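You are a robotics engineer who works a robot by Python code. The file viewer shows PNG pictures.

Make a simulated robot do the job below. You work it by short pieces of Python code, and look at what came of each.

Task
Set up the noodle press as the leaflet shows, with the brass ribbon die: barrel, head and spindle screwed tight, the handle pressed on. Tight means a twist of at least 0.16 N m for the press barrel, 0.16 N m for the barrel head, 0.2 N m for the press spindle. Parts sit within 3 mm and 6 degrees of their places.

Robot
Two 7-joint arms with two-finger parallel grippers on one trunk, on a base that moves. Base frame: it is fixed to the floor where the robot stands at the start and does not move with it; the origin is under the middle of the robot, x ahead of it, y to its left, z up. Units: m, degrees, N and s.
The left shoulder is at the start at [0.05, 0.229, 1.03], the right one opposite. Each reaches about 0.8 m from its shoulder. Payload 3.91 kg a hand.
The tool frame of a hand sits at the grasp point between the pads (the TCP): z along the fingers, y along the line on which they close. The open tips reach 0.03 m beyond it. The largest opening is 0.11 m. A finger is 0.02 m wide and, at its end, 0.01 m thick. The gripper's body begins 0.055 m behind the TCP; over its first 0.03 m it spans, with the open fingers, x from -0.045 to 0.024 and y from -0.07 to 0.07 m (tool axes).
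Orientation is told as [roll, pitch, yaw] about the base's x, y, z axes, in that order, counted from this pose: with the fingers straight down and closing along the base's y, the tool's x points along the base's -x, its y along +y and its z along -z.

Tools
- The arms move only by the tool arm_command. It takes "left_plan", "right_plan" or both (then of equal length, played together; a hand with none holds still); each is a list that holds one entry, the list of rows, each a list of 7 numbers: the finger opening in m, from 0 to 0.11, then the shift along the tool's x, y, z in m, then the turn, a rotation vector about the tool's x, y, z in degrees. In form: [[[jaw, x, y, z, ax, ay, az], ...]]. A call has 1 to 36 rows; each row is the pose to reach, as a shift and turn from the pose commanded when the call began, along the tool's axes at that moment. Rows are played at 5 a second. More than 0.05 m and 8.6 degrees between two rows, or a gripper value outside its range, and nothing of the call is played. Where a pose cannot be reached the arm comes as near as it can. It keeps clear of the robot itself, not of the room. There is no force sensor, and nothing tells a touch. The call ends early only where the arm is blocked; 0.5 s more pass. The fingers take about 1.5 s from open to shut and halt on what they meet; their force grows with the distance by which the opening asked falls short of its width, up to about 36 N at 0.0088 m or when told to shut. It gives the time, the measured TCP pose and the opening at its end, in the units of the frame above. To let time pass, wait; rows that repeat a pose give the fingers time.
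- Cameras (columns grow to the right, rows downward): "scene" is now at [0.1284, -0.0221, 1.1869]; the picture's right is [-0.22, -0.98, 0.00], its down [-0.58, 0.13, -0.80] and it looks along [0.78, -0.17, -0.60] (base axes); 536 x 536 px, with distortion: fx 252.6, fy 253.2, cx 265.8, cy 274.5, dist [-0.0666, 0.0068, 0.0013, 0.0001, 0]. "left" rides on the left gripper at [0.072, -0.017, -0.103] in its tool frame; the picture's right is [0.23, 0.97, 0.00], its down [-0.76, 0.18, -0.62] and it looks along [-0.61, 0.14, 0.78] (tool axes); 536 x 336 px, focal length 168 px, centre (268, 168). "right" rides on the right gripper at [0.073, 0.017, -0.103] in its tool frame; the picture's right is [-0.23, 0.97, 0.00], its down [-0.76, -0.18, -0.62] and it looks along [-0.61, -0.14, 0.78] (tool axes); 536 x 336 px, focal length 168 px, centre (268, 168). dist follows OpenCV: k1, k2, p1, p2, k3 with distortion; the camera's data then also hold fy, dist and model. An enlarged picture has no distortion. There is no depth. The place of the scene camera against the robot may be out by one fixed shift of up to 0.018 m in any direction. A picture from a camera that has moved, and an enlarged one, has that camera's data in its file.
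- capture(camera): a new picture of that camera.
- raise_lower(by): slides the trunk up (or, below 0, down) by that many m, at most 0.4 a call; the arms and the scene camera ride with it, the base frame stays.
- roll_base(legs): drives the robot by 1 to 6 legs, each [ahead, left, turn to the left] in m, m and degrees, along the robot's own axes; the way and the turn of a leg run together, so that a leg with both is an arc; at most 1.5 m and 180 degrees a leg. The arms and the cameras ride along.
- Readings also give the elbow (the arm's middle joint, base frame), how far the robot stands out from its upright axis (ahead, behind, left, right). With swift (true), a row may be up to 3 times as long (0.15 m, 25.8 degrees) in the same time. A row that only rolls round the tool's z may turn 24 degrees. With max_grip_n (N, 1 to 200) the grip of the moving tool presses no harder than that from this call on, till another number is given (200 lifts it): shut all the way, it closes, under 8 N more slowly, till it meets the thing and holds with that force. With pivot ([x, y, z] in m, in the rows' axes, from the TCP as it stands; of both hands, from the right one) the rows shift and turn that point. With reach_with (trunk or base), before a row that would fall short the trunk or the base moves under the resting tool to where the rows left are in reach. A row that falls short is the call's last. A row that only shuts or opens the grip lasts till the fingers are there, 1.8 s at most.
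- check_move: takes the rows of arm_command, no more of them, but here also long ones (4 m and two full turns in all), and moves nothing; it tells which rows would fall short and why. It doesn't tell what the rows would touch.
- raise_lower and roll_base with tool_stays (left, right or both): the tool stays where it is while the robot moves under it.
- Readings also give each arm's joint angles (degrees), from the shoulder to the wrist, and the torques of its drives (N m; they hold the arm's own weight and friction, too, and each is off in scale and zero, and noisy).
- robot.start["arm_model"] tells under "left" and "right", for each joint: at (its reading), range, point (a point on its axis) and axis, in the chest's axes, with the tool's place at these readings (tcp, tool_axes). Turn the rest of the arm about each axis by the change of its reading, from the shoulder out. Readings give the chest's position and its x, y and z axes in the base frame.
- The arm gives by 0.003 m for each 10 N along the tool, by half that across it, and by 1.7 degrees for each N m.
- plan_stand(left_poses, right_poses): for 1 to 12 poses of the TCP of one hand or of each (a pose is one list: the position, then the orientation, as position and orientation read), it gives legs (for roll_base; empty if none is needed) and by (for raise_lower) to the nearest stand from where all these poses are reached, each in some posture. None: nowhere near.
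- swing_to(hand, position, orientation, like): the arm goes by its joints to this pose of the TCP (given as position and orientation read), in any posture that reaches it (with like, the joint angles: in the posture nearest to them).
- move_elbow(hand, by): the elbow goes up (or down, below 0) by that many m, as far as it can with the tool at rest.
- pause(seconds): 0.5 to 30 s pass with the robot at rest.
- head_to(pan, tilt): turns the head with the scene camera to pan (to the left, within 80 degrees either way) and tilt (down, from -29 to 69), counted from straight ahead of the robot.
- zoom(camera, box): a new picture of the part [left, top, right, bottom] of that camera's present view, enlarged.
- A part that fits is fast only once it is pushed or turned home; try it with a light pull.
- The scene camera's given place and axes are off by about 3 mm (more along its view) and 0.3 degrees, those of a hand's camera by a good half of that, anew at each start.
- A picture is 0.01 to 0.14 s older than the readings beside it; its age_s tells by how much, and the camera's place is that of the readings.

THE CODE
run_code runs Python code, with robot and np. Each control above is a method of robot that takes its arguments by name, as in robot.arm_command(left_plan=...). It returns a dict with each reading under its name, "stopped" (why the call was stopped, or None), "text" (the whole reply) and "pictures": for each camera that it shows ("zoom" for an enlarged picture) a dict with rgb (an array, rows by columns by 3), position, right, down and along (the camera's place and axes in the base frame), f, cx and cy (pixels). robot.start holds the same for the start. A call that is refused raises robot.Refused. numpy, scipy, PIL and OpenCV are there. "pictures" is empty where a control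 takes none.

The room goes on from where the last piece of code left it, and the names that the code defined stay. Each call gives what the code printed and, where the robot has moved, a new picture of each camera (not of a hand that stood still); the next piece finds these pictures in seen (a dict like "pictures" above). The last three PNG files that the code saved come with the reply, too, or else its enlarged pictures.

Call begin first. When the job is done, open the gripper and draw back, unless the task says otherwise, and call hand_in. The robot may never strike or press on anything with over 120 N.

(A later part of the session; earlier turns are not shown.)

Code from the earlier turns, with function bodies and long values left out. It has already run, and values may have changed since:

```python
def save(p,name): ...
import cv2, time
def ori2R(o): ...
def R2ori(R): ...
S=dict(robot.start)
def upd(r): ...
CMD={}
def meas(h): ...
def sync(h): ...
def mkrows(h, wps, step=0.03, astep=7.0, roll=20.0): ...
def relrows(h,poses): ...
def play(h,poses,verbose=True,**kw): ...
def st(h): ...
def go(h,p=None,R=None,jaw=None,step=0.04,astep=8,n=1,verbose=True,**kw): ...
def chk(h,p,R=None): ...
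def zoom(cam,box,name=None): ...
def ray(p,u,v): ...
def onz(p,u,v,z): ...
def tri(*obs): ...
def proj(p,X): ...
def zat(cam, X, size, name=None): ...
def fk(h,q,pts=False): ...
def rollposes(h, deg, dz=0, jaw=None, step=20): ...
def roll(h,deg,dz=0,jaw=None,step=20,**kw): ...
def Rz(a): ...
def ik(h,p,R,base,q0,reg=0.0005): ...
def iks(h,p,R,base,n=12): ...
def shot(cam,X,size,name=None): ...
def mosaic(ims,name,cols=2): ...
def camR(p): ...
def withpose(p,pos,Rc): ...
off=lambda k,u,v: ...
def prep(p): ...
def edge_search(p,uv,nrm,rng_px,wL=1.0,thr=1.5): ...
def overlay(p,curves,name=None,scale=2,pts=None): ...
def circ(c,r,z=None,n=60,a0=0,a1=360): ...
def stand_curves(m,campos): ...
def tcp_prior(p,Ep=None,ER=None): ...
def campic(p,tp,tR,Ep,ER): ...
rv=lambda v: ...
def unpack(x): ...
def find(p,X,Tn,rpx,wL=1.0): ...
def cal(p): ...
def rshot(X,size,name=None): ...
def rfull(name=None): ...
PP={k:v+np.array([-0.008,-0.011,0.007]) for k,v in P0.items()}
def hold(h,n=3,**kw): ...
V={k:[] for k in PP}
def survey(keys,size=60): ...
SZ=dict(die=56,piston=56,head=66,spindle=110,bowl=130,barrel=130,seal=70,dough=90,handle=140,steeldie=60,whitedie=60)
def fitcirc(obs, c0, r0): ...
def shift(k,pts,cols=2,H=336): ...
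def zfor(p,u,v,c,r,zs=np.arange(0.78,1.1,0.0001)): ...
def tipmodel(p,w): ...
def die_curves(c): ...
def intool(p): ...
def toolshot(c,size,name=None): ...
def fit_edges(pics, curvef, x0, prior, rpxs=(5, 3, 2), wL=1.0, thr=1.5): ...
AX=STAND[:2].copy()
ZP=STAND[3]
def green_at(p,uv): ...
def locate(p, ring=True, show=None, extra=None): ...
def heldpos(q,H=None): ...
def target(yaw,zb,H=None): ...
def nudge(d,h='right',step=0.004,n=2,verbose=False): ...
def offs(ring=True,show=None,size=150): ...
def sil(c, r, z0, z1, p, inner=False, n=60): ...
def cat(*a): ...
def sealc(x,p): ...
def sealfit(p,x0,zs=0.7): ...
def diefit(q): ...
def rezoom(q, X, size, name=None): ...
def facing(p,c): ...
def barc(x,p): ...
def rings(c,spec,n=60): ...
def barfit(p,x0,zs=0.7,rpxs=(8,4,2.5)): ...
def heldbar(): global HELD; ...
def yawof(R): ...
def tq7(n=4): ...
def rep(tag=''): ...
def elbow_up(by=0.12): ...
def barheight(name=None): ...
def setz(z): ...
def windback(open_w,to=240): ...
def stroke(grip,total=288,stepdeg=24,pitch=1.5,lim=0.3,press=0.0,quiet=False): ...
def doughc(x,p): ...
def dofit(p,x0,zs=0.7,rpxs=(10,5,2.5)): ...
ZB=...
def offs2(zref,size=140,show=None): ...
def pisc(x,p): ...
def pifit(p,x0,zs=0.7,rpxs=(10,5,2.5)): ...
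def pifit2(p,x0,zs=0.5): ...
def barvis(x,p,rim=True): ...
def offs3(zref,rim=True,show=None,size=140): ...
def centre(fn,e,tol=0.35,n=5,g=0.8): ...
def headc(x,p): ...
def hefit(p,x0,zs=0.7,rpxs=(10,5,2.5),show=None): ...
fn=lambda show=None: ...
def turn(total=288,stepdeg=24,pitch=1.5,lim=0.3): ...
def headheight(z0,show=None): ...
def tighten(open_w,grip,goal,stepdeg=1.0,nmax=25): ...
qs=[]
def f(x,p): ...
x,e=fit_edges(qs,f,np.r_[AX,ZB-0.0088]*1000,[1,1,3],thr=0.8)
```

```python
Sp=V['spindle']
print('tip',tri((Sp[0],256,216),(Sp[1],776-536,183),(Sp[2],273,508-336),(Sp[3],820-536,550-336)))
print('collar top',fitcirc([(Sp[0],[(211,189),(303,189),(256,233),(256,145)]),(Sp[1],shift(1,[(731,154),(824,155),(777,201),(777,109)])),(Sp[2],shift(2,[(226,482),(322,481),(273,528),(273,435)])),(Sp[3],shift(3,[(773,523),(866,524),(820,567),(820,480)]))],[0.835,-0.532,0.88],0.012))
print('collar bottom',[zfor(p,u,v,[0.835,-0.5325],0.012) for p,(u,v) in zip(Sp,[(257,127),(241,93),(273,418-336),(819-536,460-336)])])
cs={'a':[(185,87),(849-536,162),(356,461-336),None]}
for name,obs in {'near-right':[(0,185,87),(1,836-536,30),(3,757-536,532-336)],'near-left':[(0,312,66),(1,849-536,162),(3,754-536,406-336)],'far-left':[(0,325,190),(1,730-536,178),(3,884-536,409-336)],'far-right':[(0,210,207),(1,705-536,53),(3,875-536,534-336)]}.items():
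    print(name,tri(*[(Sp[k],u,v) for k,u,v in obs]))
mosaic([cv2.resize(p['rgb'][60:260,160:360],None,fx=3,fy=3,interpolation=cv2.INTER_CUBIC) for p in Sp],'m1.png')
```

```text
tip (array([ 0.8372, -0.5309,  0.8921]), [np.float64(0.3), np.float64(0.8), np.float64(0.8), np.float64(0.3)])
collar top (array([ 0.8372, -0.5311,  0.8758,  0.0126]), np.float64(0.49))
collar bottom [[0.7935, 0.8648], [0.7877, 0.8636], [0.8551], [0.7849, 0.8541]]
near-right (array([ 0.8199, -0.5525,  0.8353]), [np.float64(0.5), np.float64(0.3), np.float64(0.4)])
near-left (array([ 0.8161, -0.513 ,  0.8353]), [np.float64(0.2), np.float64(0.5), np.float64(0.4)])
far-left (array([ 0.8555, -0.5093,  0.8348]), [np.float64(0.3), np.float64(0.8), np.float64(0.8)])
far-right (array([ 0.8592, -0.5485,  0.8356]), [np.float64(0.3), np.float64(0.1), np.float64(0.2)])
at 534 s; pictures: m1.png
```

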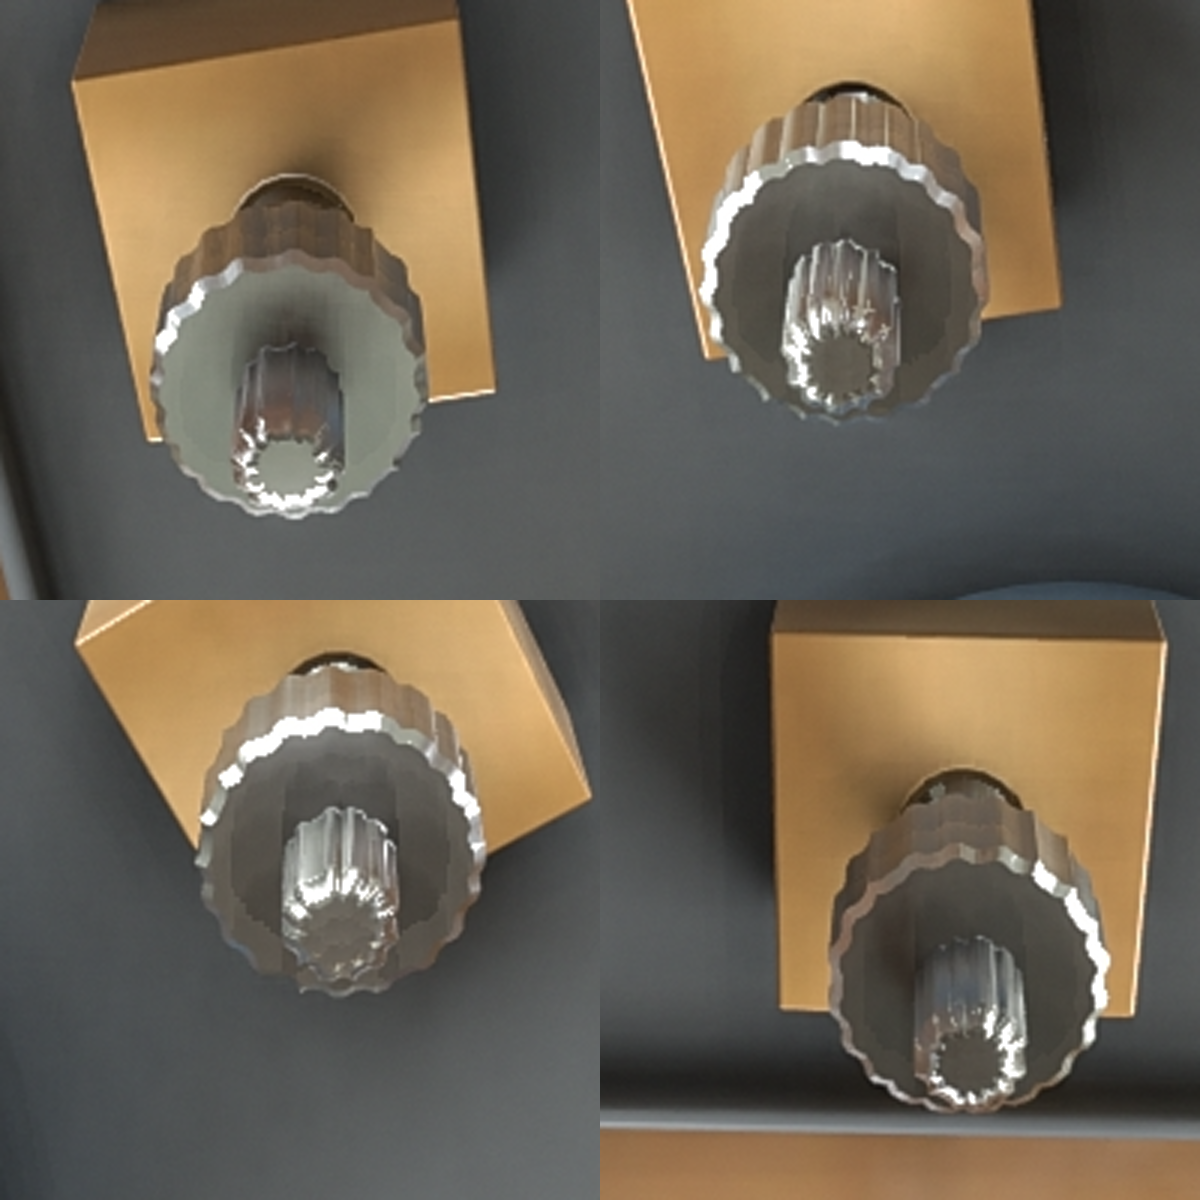

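```python
SP=np.array([0.8372,-0.5310,0.8760])
def spfit(p,x0,zs=0.7,rpxs=(8,5,4),show=None):
    def f(x,p):
        a=facing(p,x/1000); return rings(x/1000,[(0.0127,0.0,a+75,a+160),(0.0127,0.0,a+200,a+285),(0.0127,-0.0125,a-60,a+60)],120)
    x,e=fit_edges([p],f,x0,[3,3,zs],rpxs=rpxs,thr=1.0)
    if show: overlay(p,[f(x,p)[0],circ(x/1000,0.0035,x[2]/1000+0.016,20)],show)
    return x,e
for p in Sp: print(spfit(p,SP*1000,0.1))
go('right',jaw=0.045,verbose=False); roll('right',80,verbose=False)
go('right',[SP[0],SP[1],0.925],step=0.012); hold('right',2)
p=rshot(SP,70); x,e=spfit(p,SP*1000); print(x,e,p['tp'])
if np.linalg.norm(x[:2]-SP[:2]*1000)<3 and e[0]>50:
    d=x-p['tp']*1000; nudge([d[0],d[1],d[2]+12],step=0.008)
    p=rshot(SP,70); x,e=spfit(p,SP*1000,show='m1.png'); print(x,e,p['tp'],'rel',x-p['tp']*1000)
```

```text
(array([ 836.5334, -530.8391,  876.0111]), (92, 0.66))
(array([ 837.5977, -532.4606,  875.9722]), (90, 1.21))
(array([ 837.1216, -531.6611,  875.9951]), (94, 0.56))
(array([ 836.8442, -530.4996,  876.0032]), (90, 0.64))
right t 538.6 pos [ 0.8372 -0.5303  0.9249] ori [0.1, -0.2, 10.0] w 0.0455 err mm [ 0.   0.7 -0.1] rot [ 0.1 -0.2  0. ] q [111.5, 118.2, -116.8, 89.9, 80.0, -82.4, 5.0]
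right t 539.1 pos [ 0.8371 -0.5304  0.9253] ori [0.1, -0.2, 10.0] w 0.0455 err mm [-0.1  0.6  0.3] rot [ 0.1 -0.2  0. ] q [111.5, 118.2, -116.7, 90.0, 80.0, -82.5, 5.0]
[ 836.7    -531.8742  876.3877] (94, 0.85) [ 0.8372 -0.5309  0.925 ]
[ 836.0266 -531.2021  875.0284] (88, 0.97) [ 0.8368 -0.5319  0.888 ] rel [ -0.7301   0.66   -12.9768]
at 541 s; pictures: scene, right, m1.png
```

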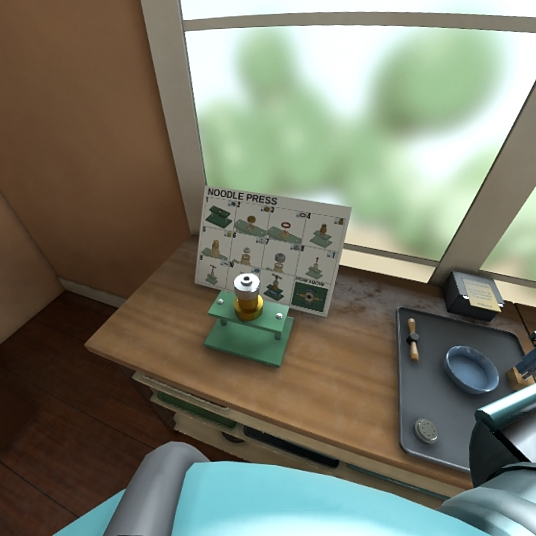

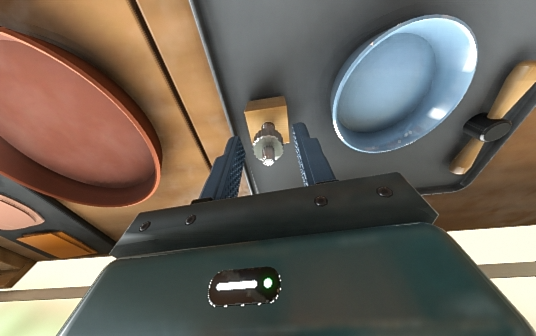

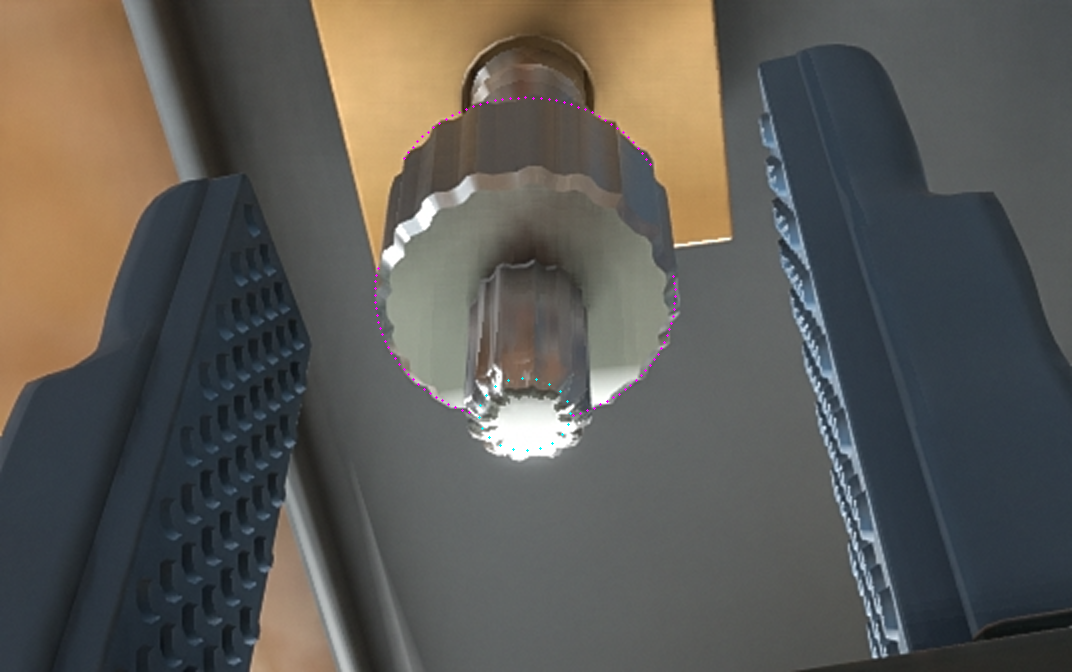

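```python
nudge([-0.4,0.3,0])
p0=toolshot([0,0,-0.02],90)
go('right',jaw=0.0,n=2,max_grip_n=25); hold('right',3)
p1=toolshot([0,0,-0.02],90); zg=S['right_position'][2]; print(zg,CMD['right'][0])
nudge([0,0,12],step=0.003)
p2=toolshot([0,0,-0.02],90)
nudge([0,0,12],step=0.003)
p3=toolshot([0,0,-0.02],90)
mosaic([p0,p1,p2,p3],'m1.png')
```

```text
right t 543.2 pos [ 0.8372 -0.5317  0.8886] ori [0.0, -0.2, 10.0] w 0.025 err mm [ 0.9 -0.1  0.2] rot [ 0.  -0.2  0. ] q [112.2, 117.1, -123.3, 87.3, 80.5, -76.3, 4.6]
right t 543.9 pos [ 0.8372 -0.5317  0.8886] ori [0.0, -0.2, 10.0] w 0.025 err mm [ 0.9 -0.1  0.2] rot [ 0.  -0.2  0. ] q [112.2, 117.1, -123.3, 87.3, 80.5, -76.3, 4.6]
0.8886 [ 0.8363 -0.5316  0.8884]
at 547 s; pictures: scene, right, m1.png
```

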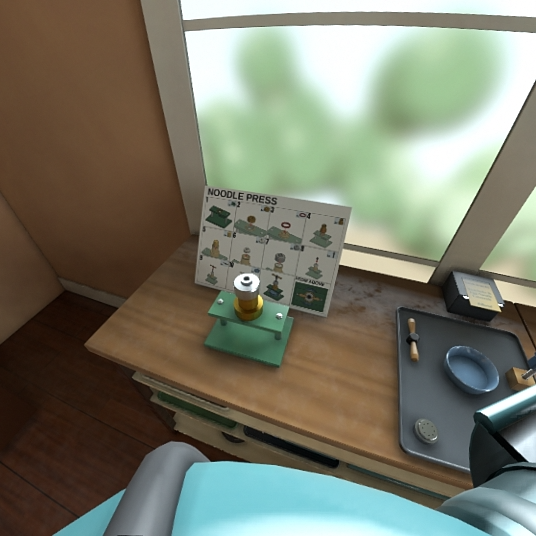

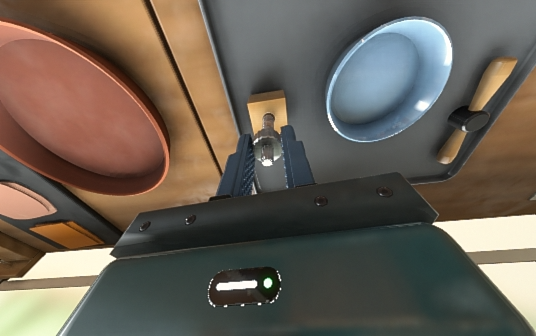

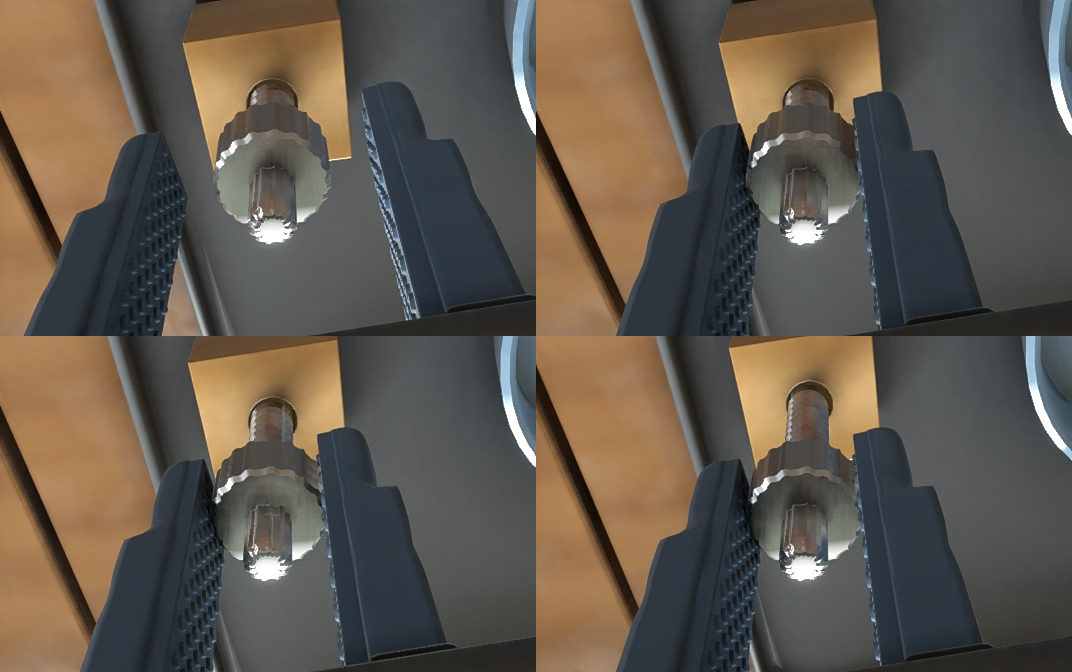

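```python
nudge([0,0,15],step=0.004); go('right',[0.835,-0.53,1.0],step=0.025); 
go('right',[0.78,-0.3,1.08],[0,0,25],step=0.035,verbose=False)
go('right',[0.72,-0.03,1.1],[0,0,25],step=0.035); hold('right',2)
SO=np.array([0.002,0.009,-0.005])
ph=toolshot([0,0,-0.03],80)
SS=[]
for a in(0,90,90):
    if a: roll('right',a,verbose=False); hold('right',2)
    SS.append(shot('scene',meas('right')[0]+[0,0,-0.04]+SO,62)); SS[-1]['tcp']=meas('right')
mosaic(SS+[ph],'m1.png')
```

```text
right t 550.0 pos [ 0.8338 -0.5298  0.9979] ori [0.1, -0.2, 10.0] w 0.025 err mm [-1.2  0.2 -2.1] rot [ 0.1 -0.2  0. ] q [109.1, 118.6, -101.5, 93.5, 81.3, -95.8, 5.6]
right t 554.2 pos [ 0.7189 -0.028   1.1002] ori [0.1, 0.0, 25.1] w 0.025 err mm [-1.1  2.   0.2] rot [0.1 0.  0.1] q [109.4, 48.0, -99.1, 108.9, 104.0, -90.9, 75.2]
right t 554.7 pos [ 0.7189 -0.0279  1.1003] ori [0.1, 0.0, 25.1] w 0.025 err mm [-1.1  2.1  0.3] rot [0.1 0.  0.1] q [109.5, 48.1, -99.1, 108.9, 104.0, -90.9, 75.2]
right t 556.7 pos [ 0.72   -0.0291  1.0988] ori [-0.2, -0.1, 115.0] w 0.025 err mm [ 0.   0.9 -1.2] rot [ 0.2 -0.1 -0. ] q [105.6, 48.8, -94.6, 109.4, 101.8, -93.2, -14.1]
right t 558.7 pos [ 0.7193 -0.03    1.0997] ori [-0.1, -0.1, -155.1] w 0.025 err mm [-0.7 -0.  -0.3] rot [ 0.   0.1 -0.1] q [100.8, 48.9, -89.4, 109.3, 99.8, -95.9, -103.7]
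at 559 s; pictures: scene, right, m1.png
```

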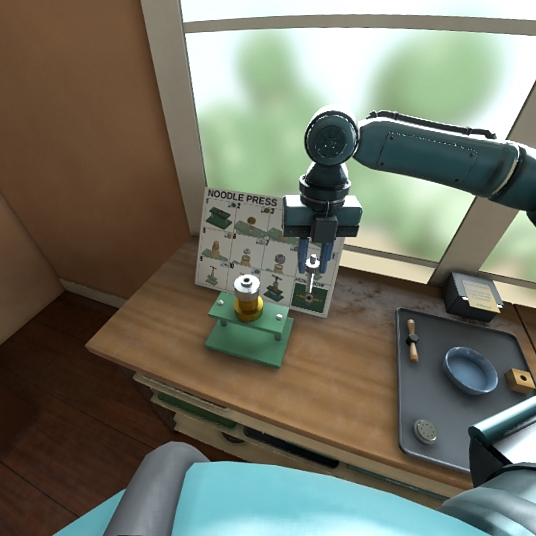

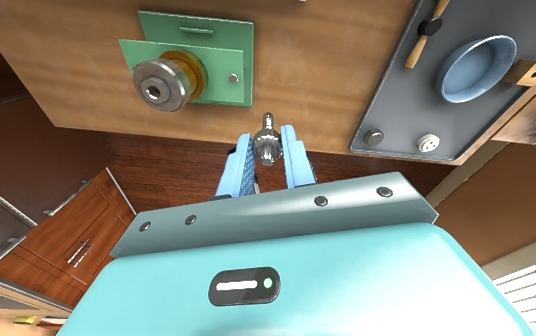

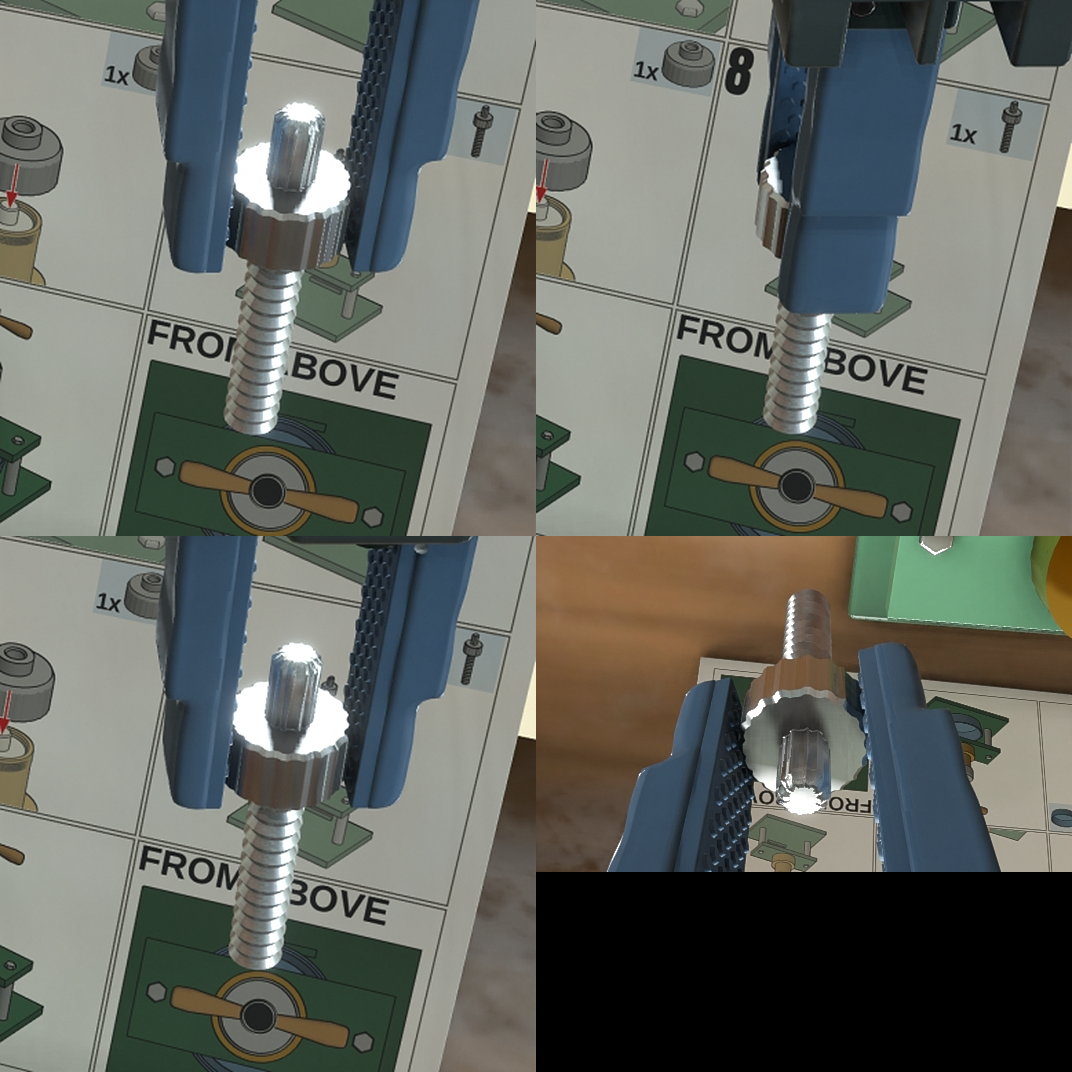

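```python
roll('right',-180,verbose=False)
go('right',[0.66,-0.06,0.99],step=0.03); hold('right',2)
SS=[]
tp=meas('right')[0]; sc=robot.capture(camera='scene')['pictures']['scene']; hd=np.degrees(np.arctan2(*(tp-sc['position'])[[1,0]])); print(hd)
y0=yawof(CMD['right'][1])
for a in(hd-50,hd,hd+50,hd+90,hd+180):
    roll('right',a-y0,verbose=False); y0=a; hold('right',2,verbose=False)
    SS.append(shot('scene',meas('right')[0]+[0,0,-0.036]+SO,62)); SS[-1]['tcp']=meas('right')
mosaic(SS,'m1.png',3)
```

```text
right t 563.0 pos [ 0.6587 -0.061   0.9893] ori [0.1, -0.1, 25.2] w 0.025 err mm [-1.3 -1.  -0.7] rot [ 0.1 -0.   0.2] q [99.7, 51.0, -107.1, 125.6, 89.3, -78.6, 88.8]
right t 563.5 pos [ 0.6591 -0.0609  0.9888] ori [0.0, -0.1, 25.2] w 0.025 err mm [-0.9 -0.9 -1.2] rot [ 0.  -0.1  0.2] q [99.6, 51.0, -107.1, 125.5, 89.2, -78.6, 88.8]
6.725139538495301
at 572 s; pictures: scene, right, m1.png
```

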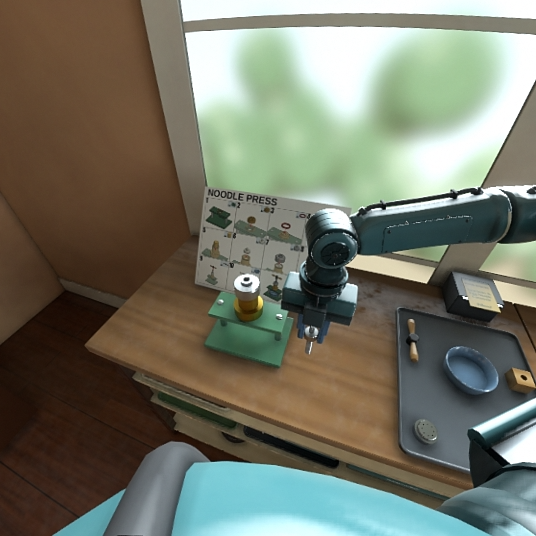

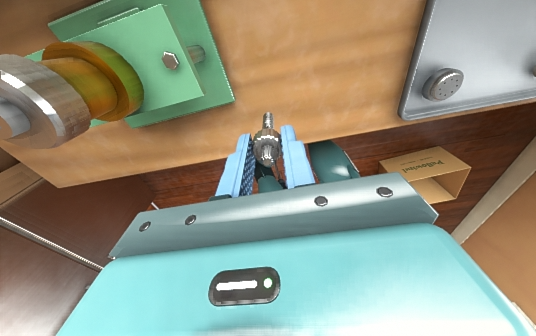

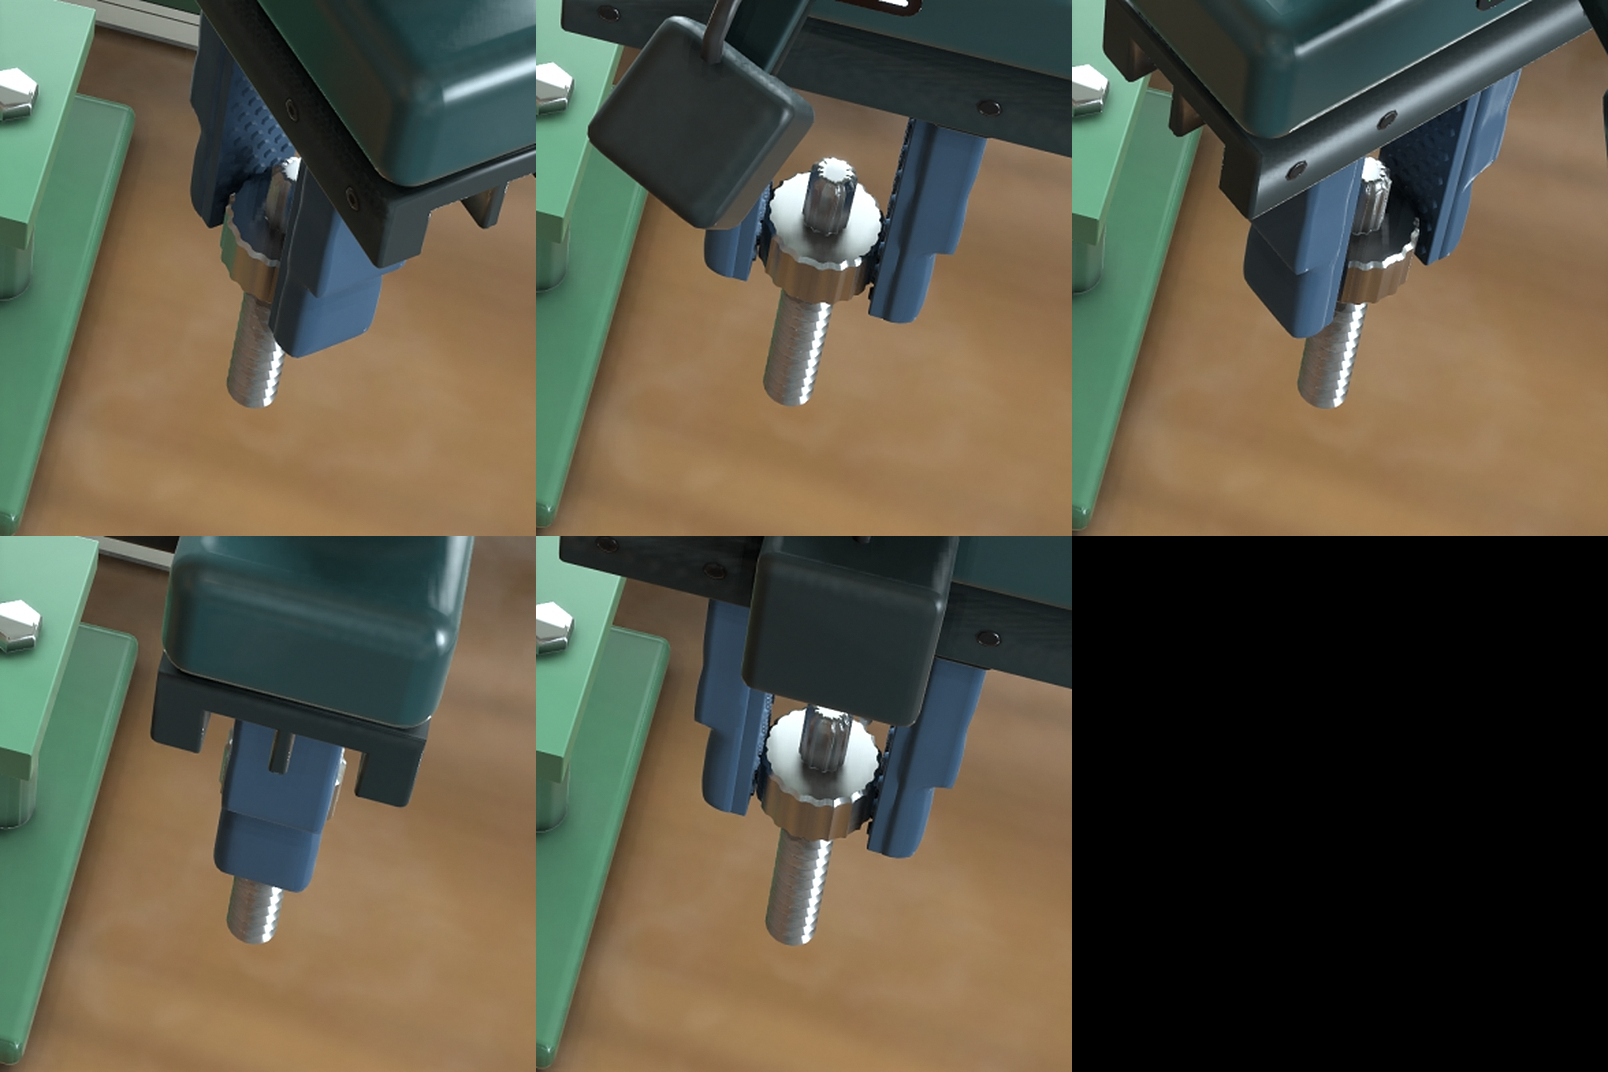

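```python
ph=intool(toolshot([0,0,-0.035],70))
xc,e=spfit(ph,[0,0,-12.7],0.5); print('collar',xc,e)
for p,(uc,vc),(ub,vb) in[(SS[1],(289,220),(250,406)),(SS[4],(286,220),(253,408))]:
    C=onz(p,uc,vc,p['tcp'][0][2]+xc[2]/1000+SO[2]); print(C-p['tcp'][0], (np.array(zfor(p,ub,vb,C,0.0053))-C[2])*1000)
def tipc(x,p):
    a=facing(p,x/1000); return rings(x/1000,[(0.0056,0.0005,a-80,a+80)],80)
for zt in(-69,-70,-71,-72):
    x,e=fit_edges([ph],tipc,[0,0.3,zt],[2,2,0.02],rpxs=(6,4,3)); print(x,e)
overlay(ph,[tipc(np.array([0,0.3,-70.]),ph)[0],circ(xc/1000,0.0127)],'m1.png')
```

```text
collar [ -0.1888   0.2893 -13.2638] (93, 1.23)
[-0.0006  0.0056 -0.0183] [-84.8362 -67.5362]
[-0.001   0.006  -0.0183] [-84.0362 -67.4362]
[ -0.192    0.6755 -68.9999] (29, 0.54)
[  0.1897   0.6029 -69.9999] (28, 0.57)
[ -0.943    0.825  -70.9999] (27, 0.46)
[ -0.5414   0.7825 -71.9999] (28, 0.44)
at 572 s; pictures: m1.png
```

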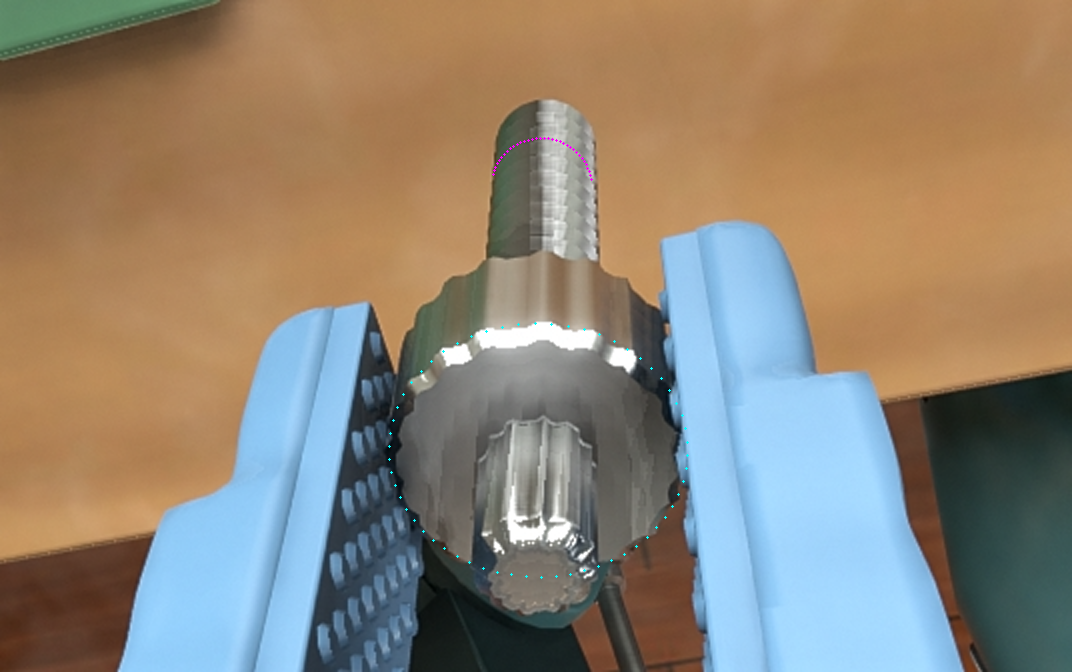

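```python
for zt in(-80,-81):
    x,e=fit_edges([ph],tipc,[0,0.5,zt],[2,2,0.02],rpxs=(6,4,3)); print(x,e)
HELD=np.array([x[0],x[1],-80.8])/1000
ZH=ZB-0.0095+0.0355; print(ZH)
go('right',[0.68,-0.05,1.11],step=0.03,verbose=False)
go('right',target(186.7,ZH+0.03),step=0.03,verbose=False); roll('right',240-186.7,verbose=False)
go('right',target(240,ZH+0.012),step=0.008); hold('right',2); print(S['right_elbow'])
def hvis(x,p):
    a=facing(p,x/1000); return rings(x/1000,[(0.0268,0.0261,a-80,a+80),(0.01285,0.0355,a-110,a+110)],100)
def offs4(show=None):
    q=locate(rshot(np.r_[AX,ZP+0.01],120),ring=False)
    q2=rezoom(q,np.r_[AX,ZH],60)
    x,e=fit_edges([q2],hvis,np.r_[AX,ZH-0.0355]*1000,[2,2,0.15],rpxs=(7,4,2.5),thr=0.8)
    h=heldpos(q)*1000; ee=np.r_[h[:2]-x[:2],h[2]-ZH*1000]
    print('head',np.round(x-np.r_[AX,ZH-0.0355]*1000,2),e,'held - head',np.round(ee,2),'cmd z',round(CMD['right'][0][2],4),'tq',S['right_joint torques'])
    if show: overlay(q2,[hvis(x,q2)[0],circ(h/1000,0.0056,n=24)],show)
    return ee
e=offs4(); nudge([-e[0]*.8,-e[1]*.8,-(e[2]-3.5)]); e=offs4('m1.png')
s=shot('scene',np.r_[AX,ZH+0.01]+SO,46,'z1.png')
```

```text
[ -0.5053   0.8584 -79.9999] (35, 0.21)
[ -0.1432   0.7756 -80.9999] (35, 0.23)
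0.9986269803104512
right t 577.0 pos [0.7145 0.1016 1.0906] ori [-0.2, -0.1, -120.1] w 0.025 err mm [ 0.8 -0.8 -0.8] rot [ 0.   0.2 -0.1] q [102.2, 24.7, -95.6, 83.8, 101.2, -90.8, -141.0]
right t 577.5 pos [0.7146 0.1017 1.0909] ori [-0.2, -0.1, -120.1] w 0.025 err mm [ 0.9 -0.7 -0.5] rot [ 0.   0.2 -0.1] q [102.2, 24.6, -95.6, 83.8, 101.2, -90.8, -141.0]
[0.7416, -0.1972, 1.2721]
  locate: corr [-0.53 -0.53 -0.62 -0.03  0.   -0.03] n 62 med 0.16 tcp [0.7134 0.1006 1.0904] [  -0.15   -0.15 -120.12]
head [-0.45  0.02  0.07] (100, 0.17) held - head [-0.08 -1.88 10.98] cmd z 1.0914 tq [14.66, -0.48, 6.48, -0.22, 0.03, 0.15, 0.09]
  locate: corr [-0.32 -0.38 -1.15 -0.02 -0.   -0.02] n 62 med 0.11 tcp [0.7135 0.1032 1.083 ] [  -0.13   -0.13 -120.14]
head [-0.46  0.03  0.1 ] (103, 0.22) held - head [-0.    0.64  3.58] cmd z 1.084 tq [14.45, 0.65, 6.55, -0.54, 0.0, 0.15, 0.06]
at 579 s; pictures: scene, right, m1.png, z1.png
```

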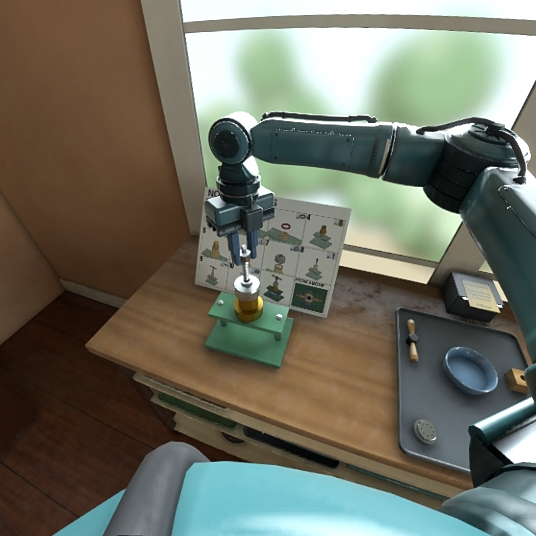

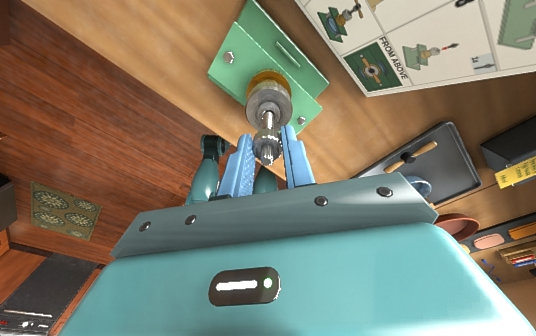

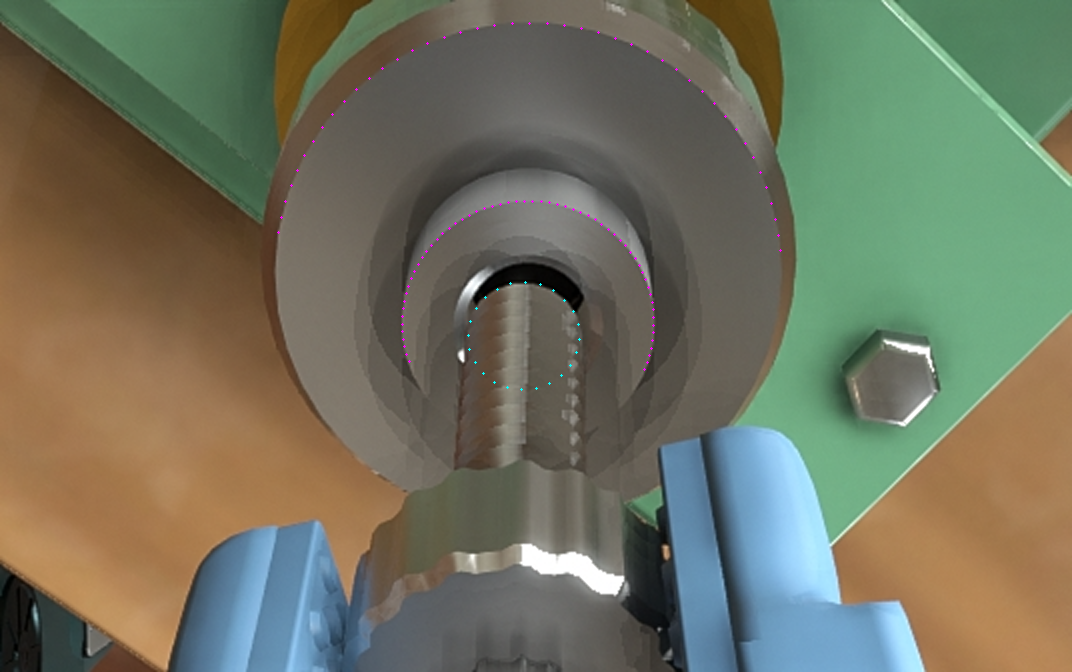

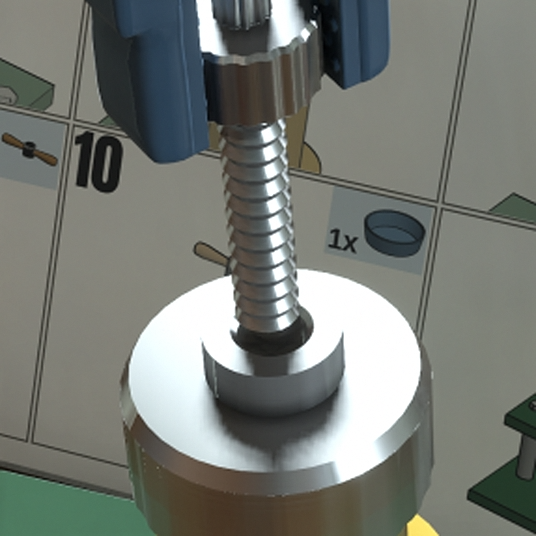

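```python
nudge([0,-0.45,-1.5]); e=offs4()
for i in range(10):
    z0=e[2]
    nudge([-e[0]*.4,-e[1]*.4,-1.6]); e=offs4()
    if z0-e[2]<0.5 and S['right_joint torques'][0]<13.7: print('contact'); break
offs4('m1.png'); rep()
s=shot('scene',np.r_[AX,ZH+0.01]+SO,46,'z1.png')
```

```text
locate: corr [-0.96 -0.51 -0.91 -0.02  0.02 -0.01] n 61 med 0.11 tcp [0.714  0.1024 1.0811] [  -0.09   -0.16 -120.17]
head [-0.51  0.11  0.09] (102, 0.16) held - head [ 0.57 -0.22  1.68] cmd z 1.0825 tq [14.38, -0.47, 6.58, -0.6, -0.01, 0.15, 0.1]
  locate: corr [-1.23  0.31 -0.54 -0.    0.02 -0.03] n 61 med 0.15 tcp [0.7139 0.1024 1.0791] [  -0.11   -0.29 -120.13]
head [-0.49  0.02  0.08] (104, 0.18) held - head [ 0.35 -0.26 -0.34] cmd z 1.0809 tq [14.93, -0.55, 7.34, -0.48, -0.03, 0.61, 0.08]
  locate: corr [-1.33  0.42 -0.52  0.    0.03 -0.03] n 61 med 0.15 tcp [0.7137 0.1026 1.0791] [  -0.05   -0.28 -120.13]
head [-0.54  0.08  0.09] (103, 0.18) held - head [ 0.36 -0.24 -0.34] cmd z 1.0793 tq [13.69, -1.07, 6.76, -0.1, 0.05, 0.87, 0.09]
contact
  locate: corr [-1.32  0.42 -0.57  0.    0.03 -0.04] n 61 med 0.19 tcp [0.7137 0.1026 1.079 ] [  -0.05   -0.28 -120.14]
head [-0.52  0.09  0.08] (103, 0.17) held - head [ 0.35 -0.25 -0.38] cmd z 1.0793 tq [13.69, -1.07, 6.76, -0.1, 0.05, 0.87, 0.09]
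 yaw -120.0 lag -0.13 err [ 1.8 -1.5  0.6] z 1.0799 tq [13.69, -1.07, 6.76, -0.1, 0.05, 0.87, 0.09] w 0.025
at 582 s; pictures: scene, right, m1.png, z1.png
```

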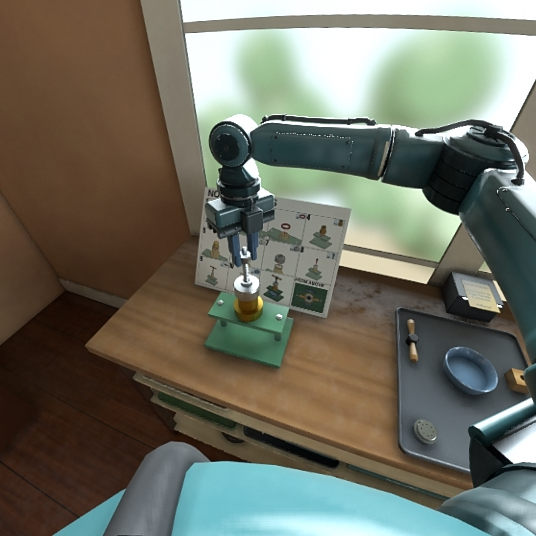

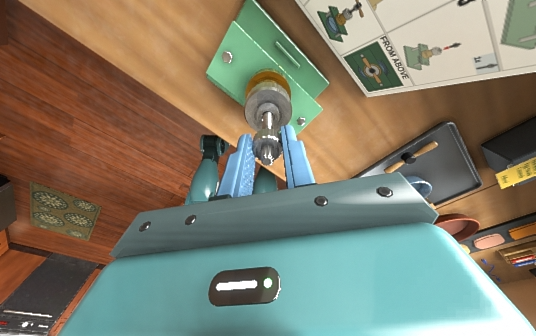

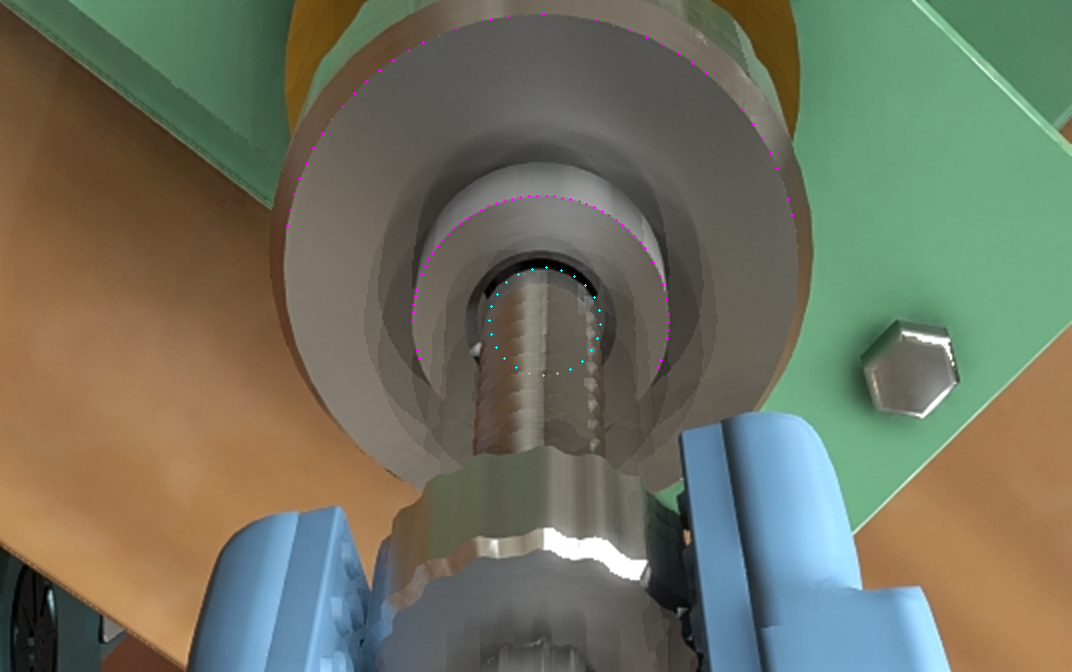

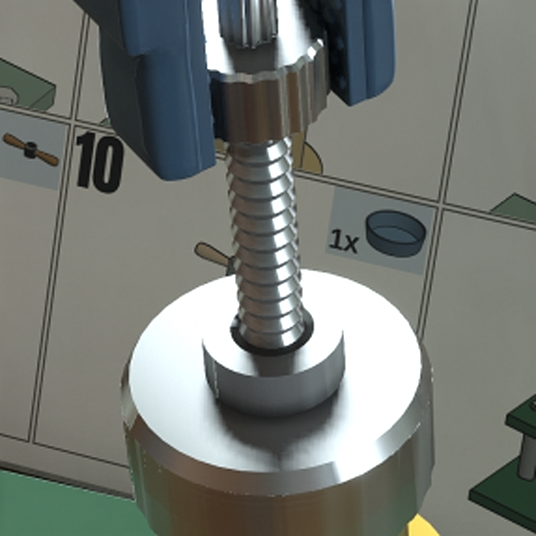

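```python
nudge([0.8,-0.5,-0.8]); rep()
done=turn(96,stepdeg=24,pitch=4,lim=0.3); e=offs4()
s=shot('scene',np.r_[AX,ZH+0.01]+SO,46,'z1.png')
```

```text
yaw -120.0 lag -0.13 err [ 1.  -1.1  1.4] z 1.0799 tq [12.89, -0.6, 5.68, -0.19, 0.0, 0.54, 0.11] w 0.025
free [0.18, 0.16, 0.12, 0.13] [np.float64(1.4), np.float64(1.5), np.float64(0.3), np.float64(0.3)]
 yaw 144.0 lag 0.07 err [ 0.2 -0.9  0.3] z 1.0777 tq [12.74, -1.2, 5.93, -0.45, 0.08, 0.79, 0.13] w 0.025
  locate: corr [-0.3   0.74 -1.03  0.02  0.01  0.  ] n 51 med 0.12 tcp [0.7138 0.1029 1.0773] [ -0.     0.31 144.05]
head [-0.46  0.26 -0.02] (103, 0.16) held - head [-0.08 -0.49 -2.16] cmd z 1.0774 tq [12.74, -1.2, 5.93, -0.45, 0.08, 0.79, 0.13]
at 586 s; pictures: scene, right, z1.png
```

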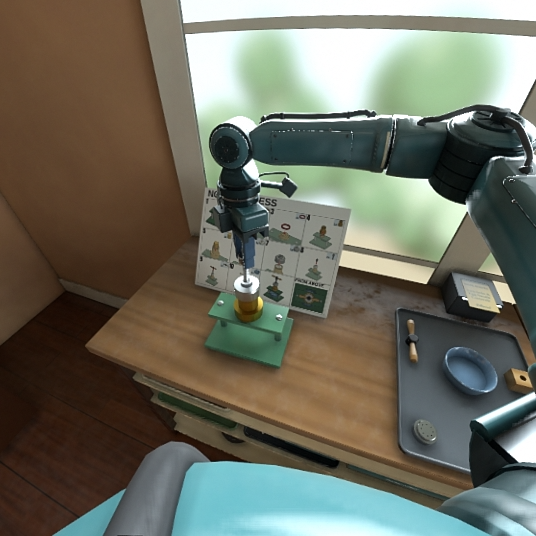

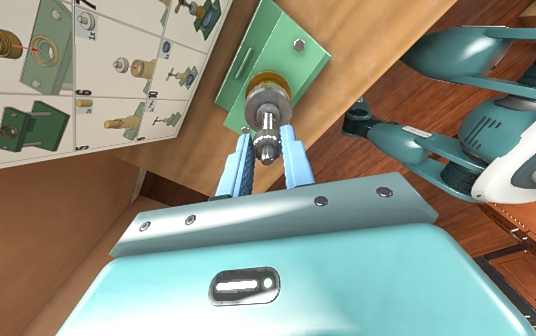

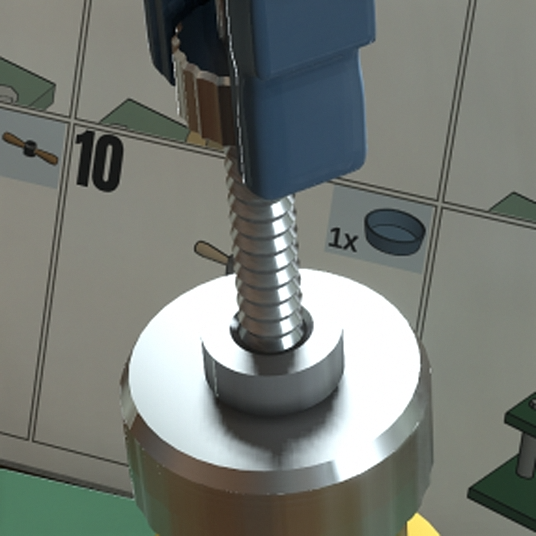

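```python
nudge([0,-0.5,-0.5])
done=turn(204,stepdeg=24,pitch=4,lim=0.3); e=offs4()
sa=shot('scene',np.r_[AX,ZH+0.01]+SO,46)
nudge([0,0,3.0]); rep('pull'); e=offs4()
sb=shot('scene',np.r_[AX,ZH+0.01]+SO,46)
nudge([0,0,-1.5]); rep('rest')
mosaic([sa,sb],'m1.png')
```

```text
free [0.12, 0.12, 0.13, 0.13, 0.16, 0.18, 0.16, 0.18] [np.float64(0.9), np.float64(2.0), np.float64(2.0), np.float64(2.1), np.float64(3.0), np.float64(3.0), np.float64(2.6), np.float64(2.6)]
 yaw -48.0 lag 0.18 err [-0.6  0.3  2.6] z 1.0774 tq [11.5, -0.74, 4.12, -1.33, -0.12, 0.61, 0.18] w 0.025
  locate: corr [ 0.22  0.27 -0.77  0.01 -0.01  0.06] n 40 med 0.39 tcp [0.7141 0.1025 1.0764] [ -0.11   0.16 -47.74]
head [-0.17  0.33  0.14] (103, 0.3) held - head [ 0.08  0.7  -3.  ] cmd z 1.0748 tq [11.5, -0.74, 4.12, -1.33, -0.12, 0.61, 0.18]
pull yaw -48.0 lag 0.18 err [-0.6  0.2 -0.4] z 1.0774 tq [13.39, 0.3, 5.53, -1.76, -0.02, 0.2, 0.02] w 0.025
  locate: corr [ 0.25  0.38 -0.83  0.01 -0.01  0.05] n 39 med 0.34 tcp [0.7141 0.1025 1.0764] [ -0.09   0.17 -47.72]
head [-0.18  0.36  0.13] (104, 0.28) held - head [ 0.09  0.69 -3.06] cmd z 1.0778 tq [13.39, 0.3, 5.53, -1.76, -0.02, 0.2, 0.02]
rest yaw -48.0 lag -0.22 err [-0.7  0.3  1.1] z 1.0774 tq [12.67, -0.67, 5.53, -1.71, 0.21, 0.57, 0.11] w 0.025
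at 595 s; pictures: scene, right, m1.png
```

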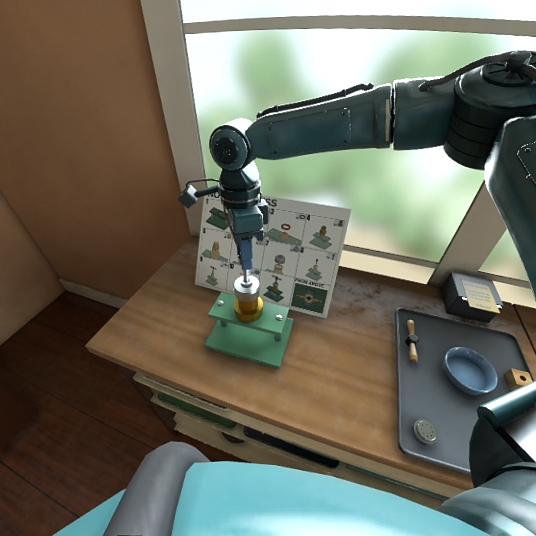

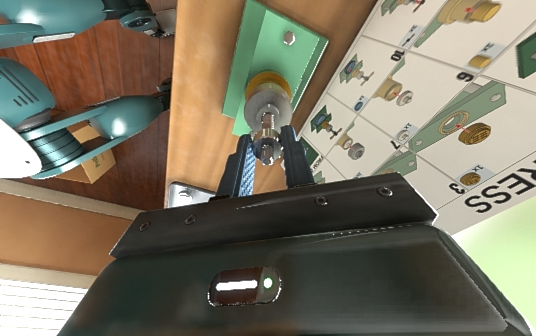

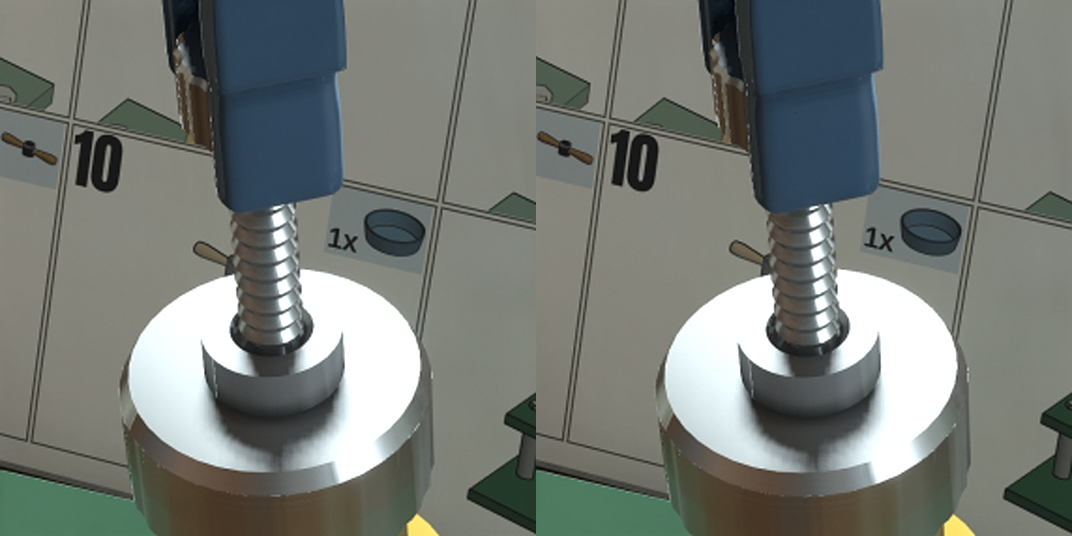

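```python
nudge([0,0,3.8],step=0.002); rep('pull'); e=offs4()
sb=shot('scene',np.r_[AX,ZH+0.01]+SO,46)
nudge([0,0,-3.0],step=0.002); rep('rest')
mosaic([sa,sb],'m1.png')
```

```text
pull yaw -48.0 lag -0.22 err [-0.5  0.3 -2.7] z 1.0774 tq [16.9, 0.86, 7.41, -3.34, -0.12, 0.15, 0.09] w 0.025
  locate: corr [ 0.23 -0.3  -0.72 -0.02 -0.    0.04] n 41 med 0.26 tcp [0.7141 0.1026 1.0765] [ -0.12   0.22 -48.16]
head [-0.22  0.51  0.14] (103, 0.3) held - head [ 0.09  0.7  -2.97] cmd z 1.0801 tq [16.9, 0.86, 7.41, -3.34, -0.12, 0.15, 0.09]
rest yaw -48.0 lag -0.22 err [-0.6  0.3  0.3] z 1.0774 tq [14.42, 0.44, 5.76, -2.15, -0.07, 0.32, 0.11] w 0.025
at 597 s; pictures: scene, m1.png
```

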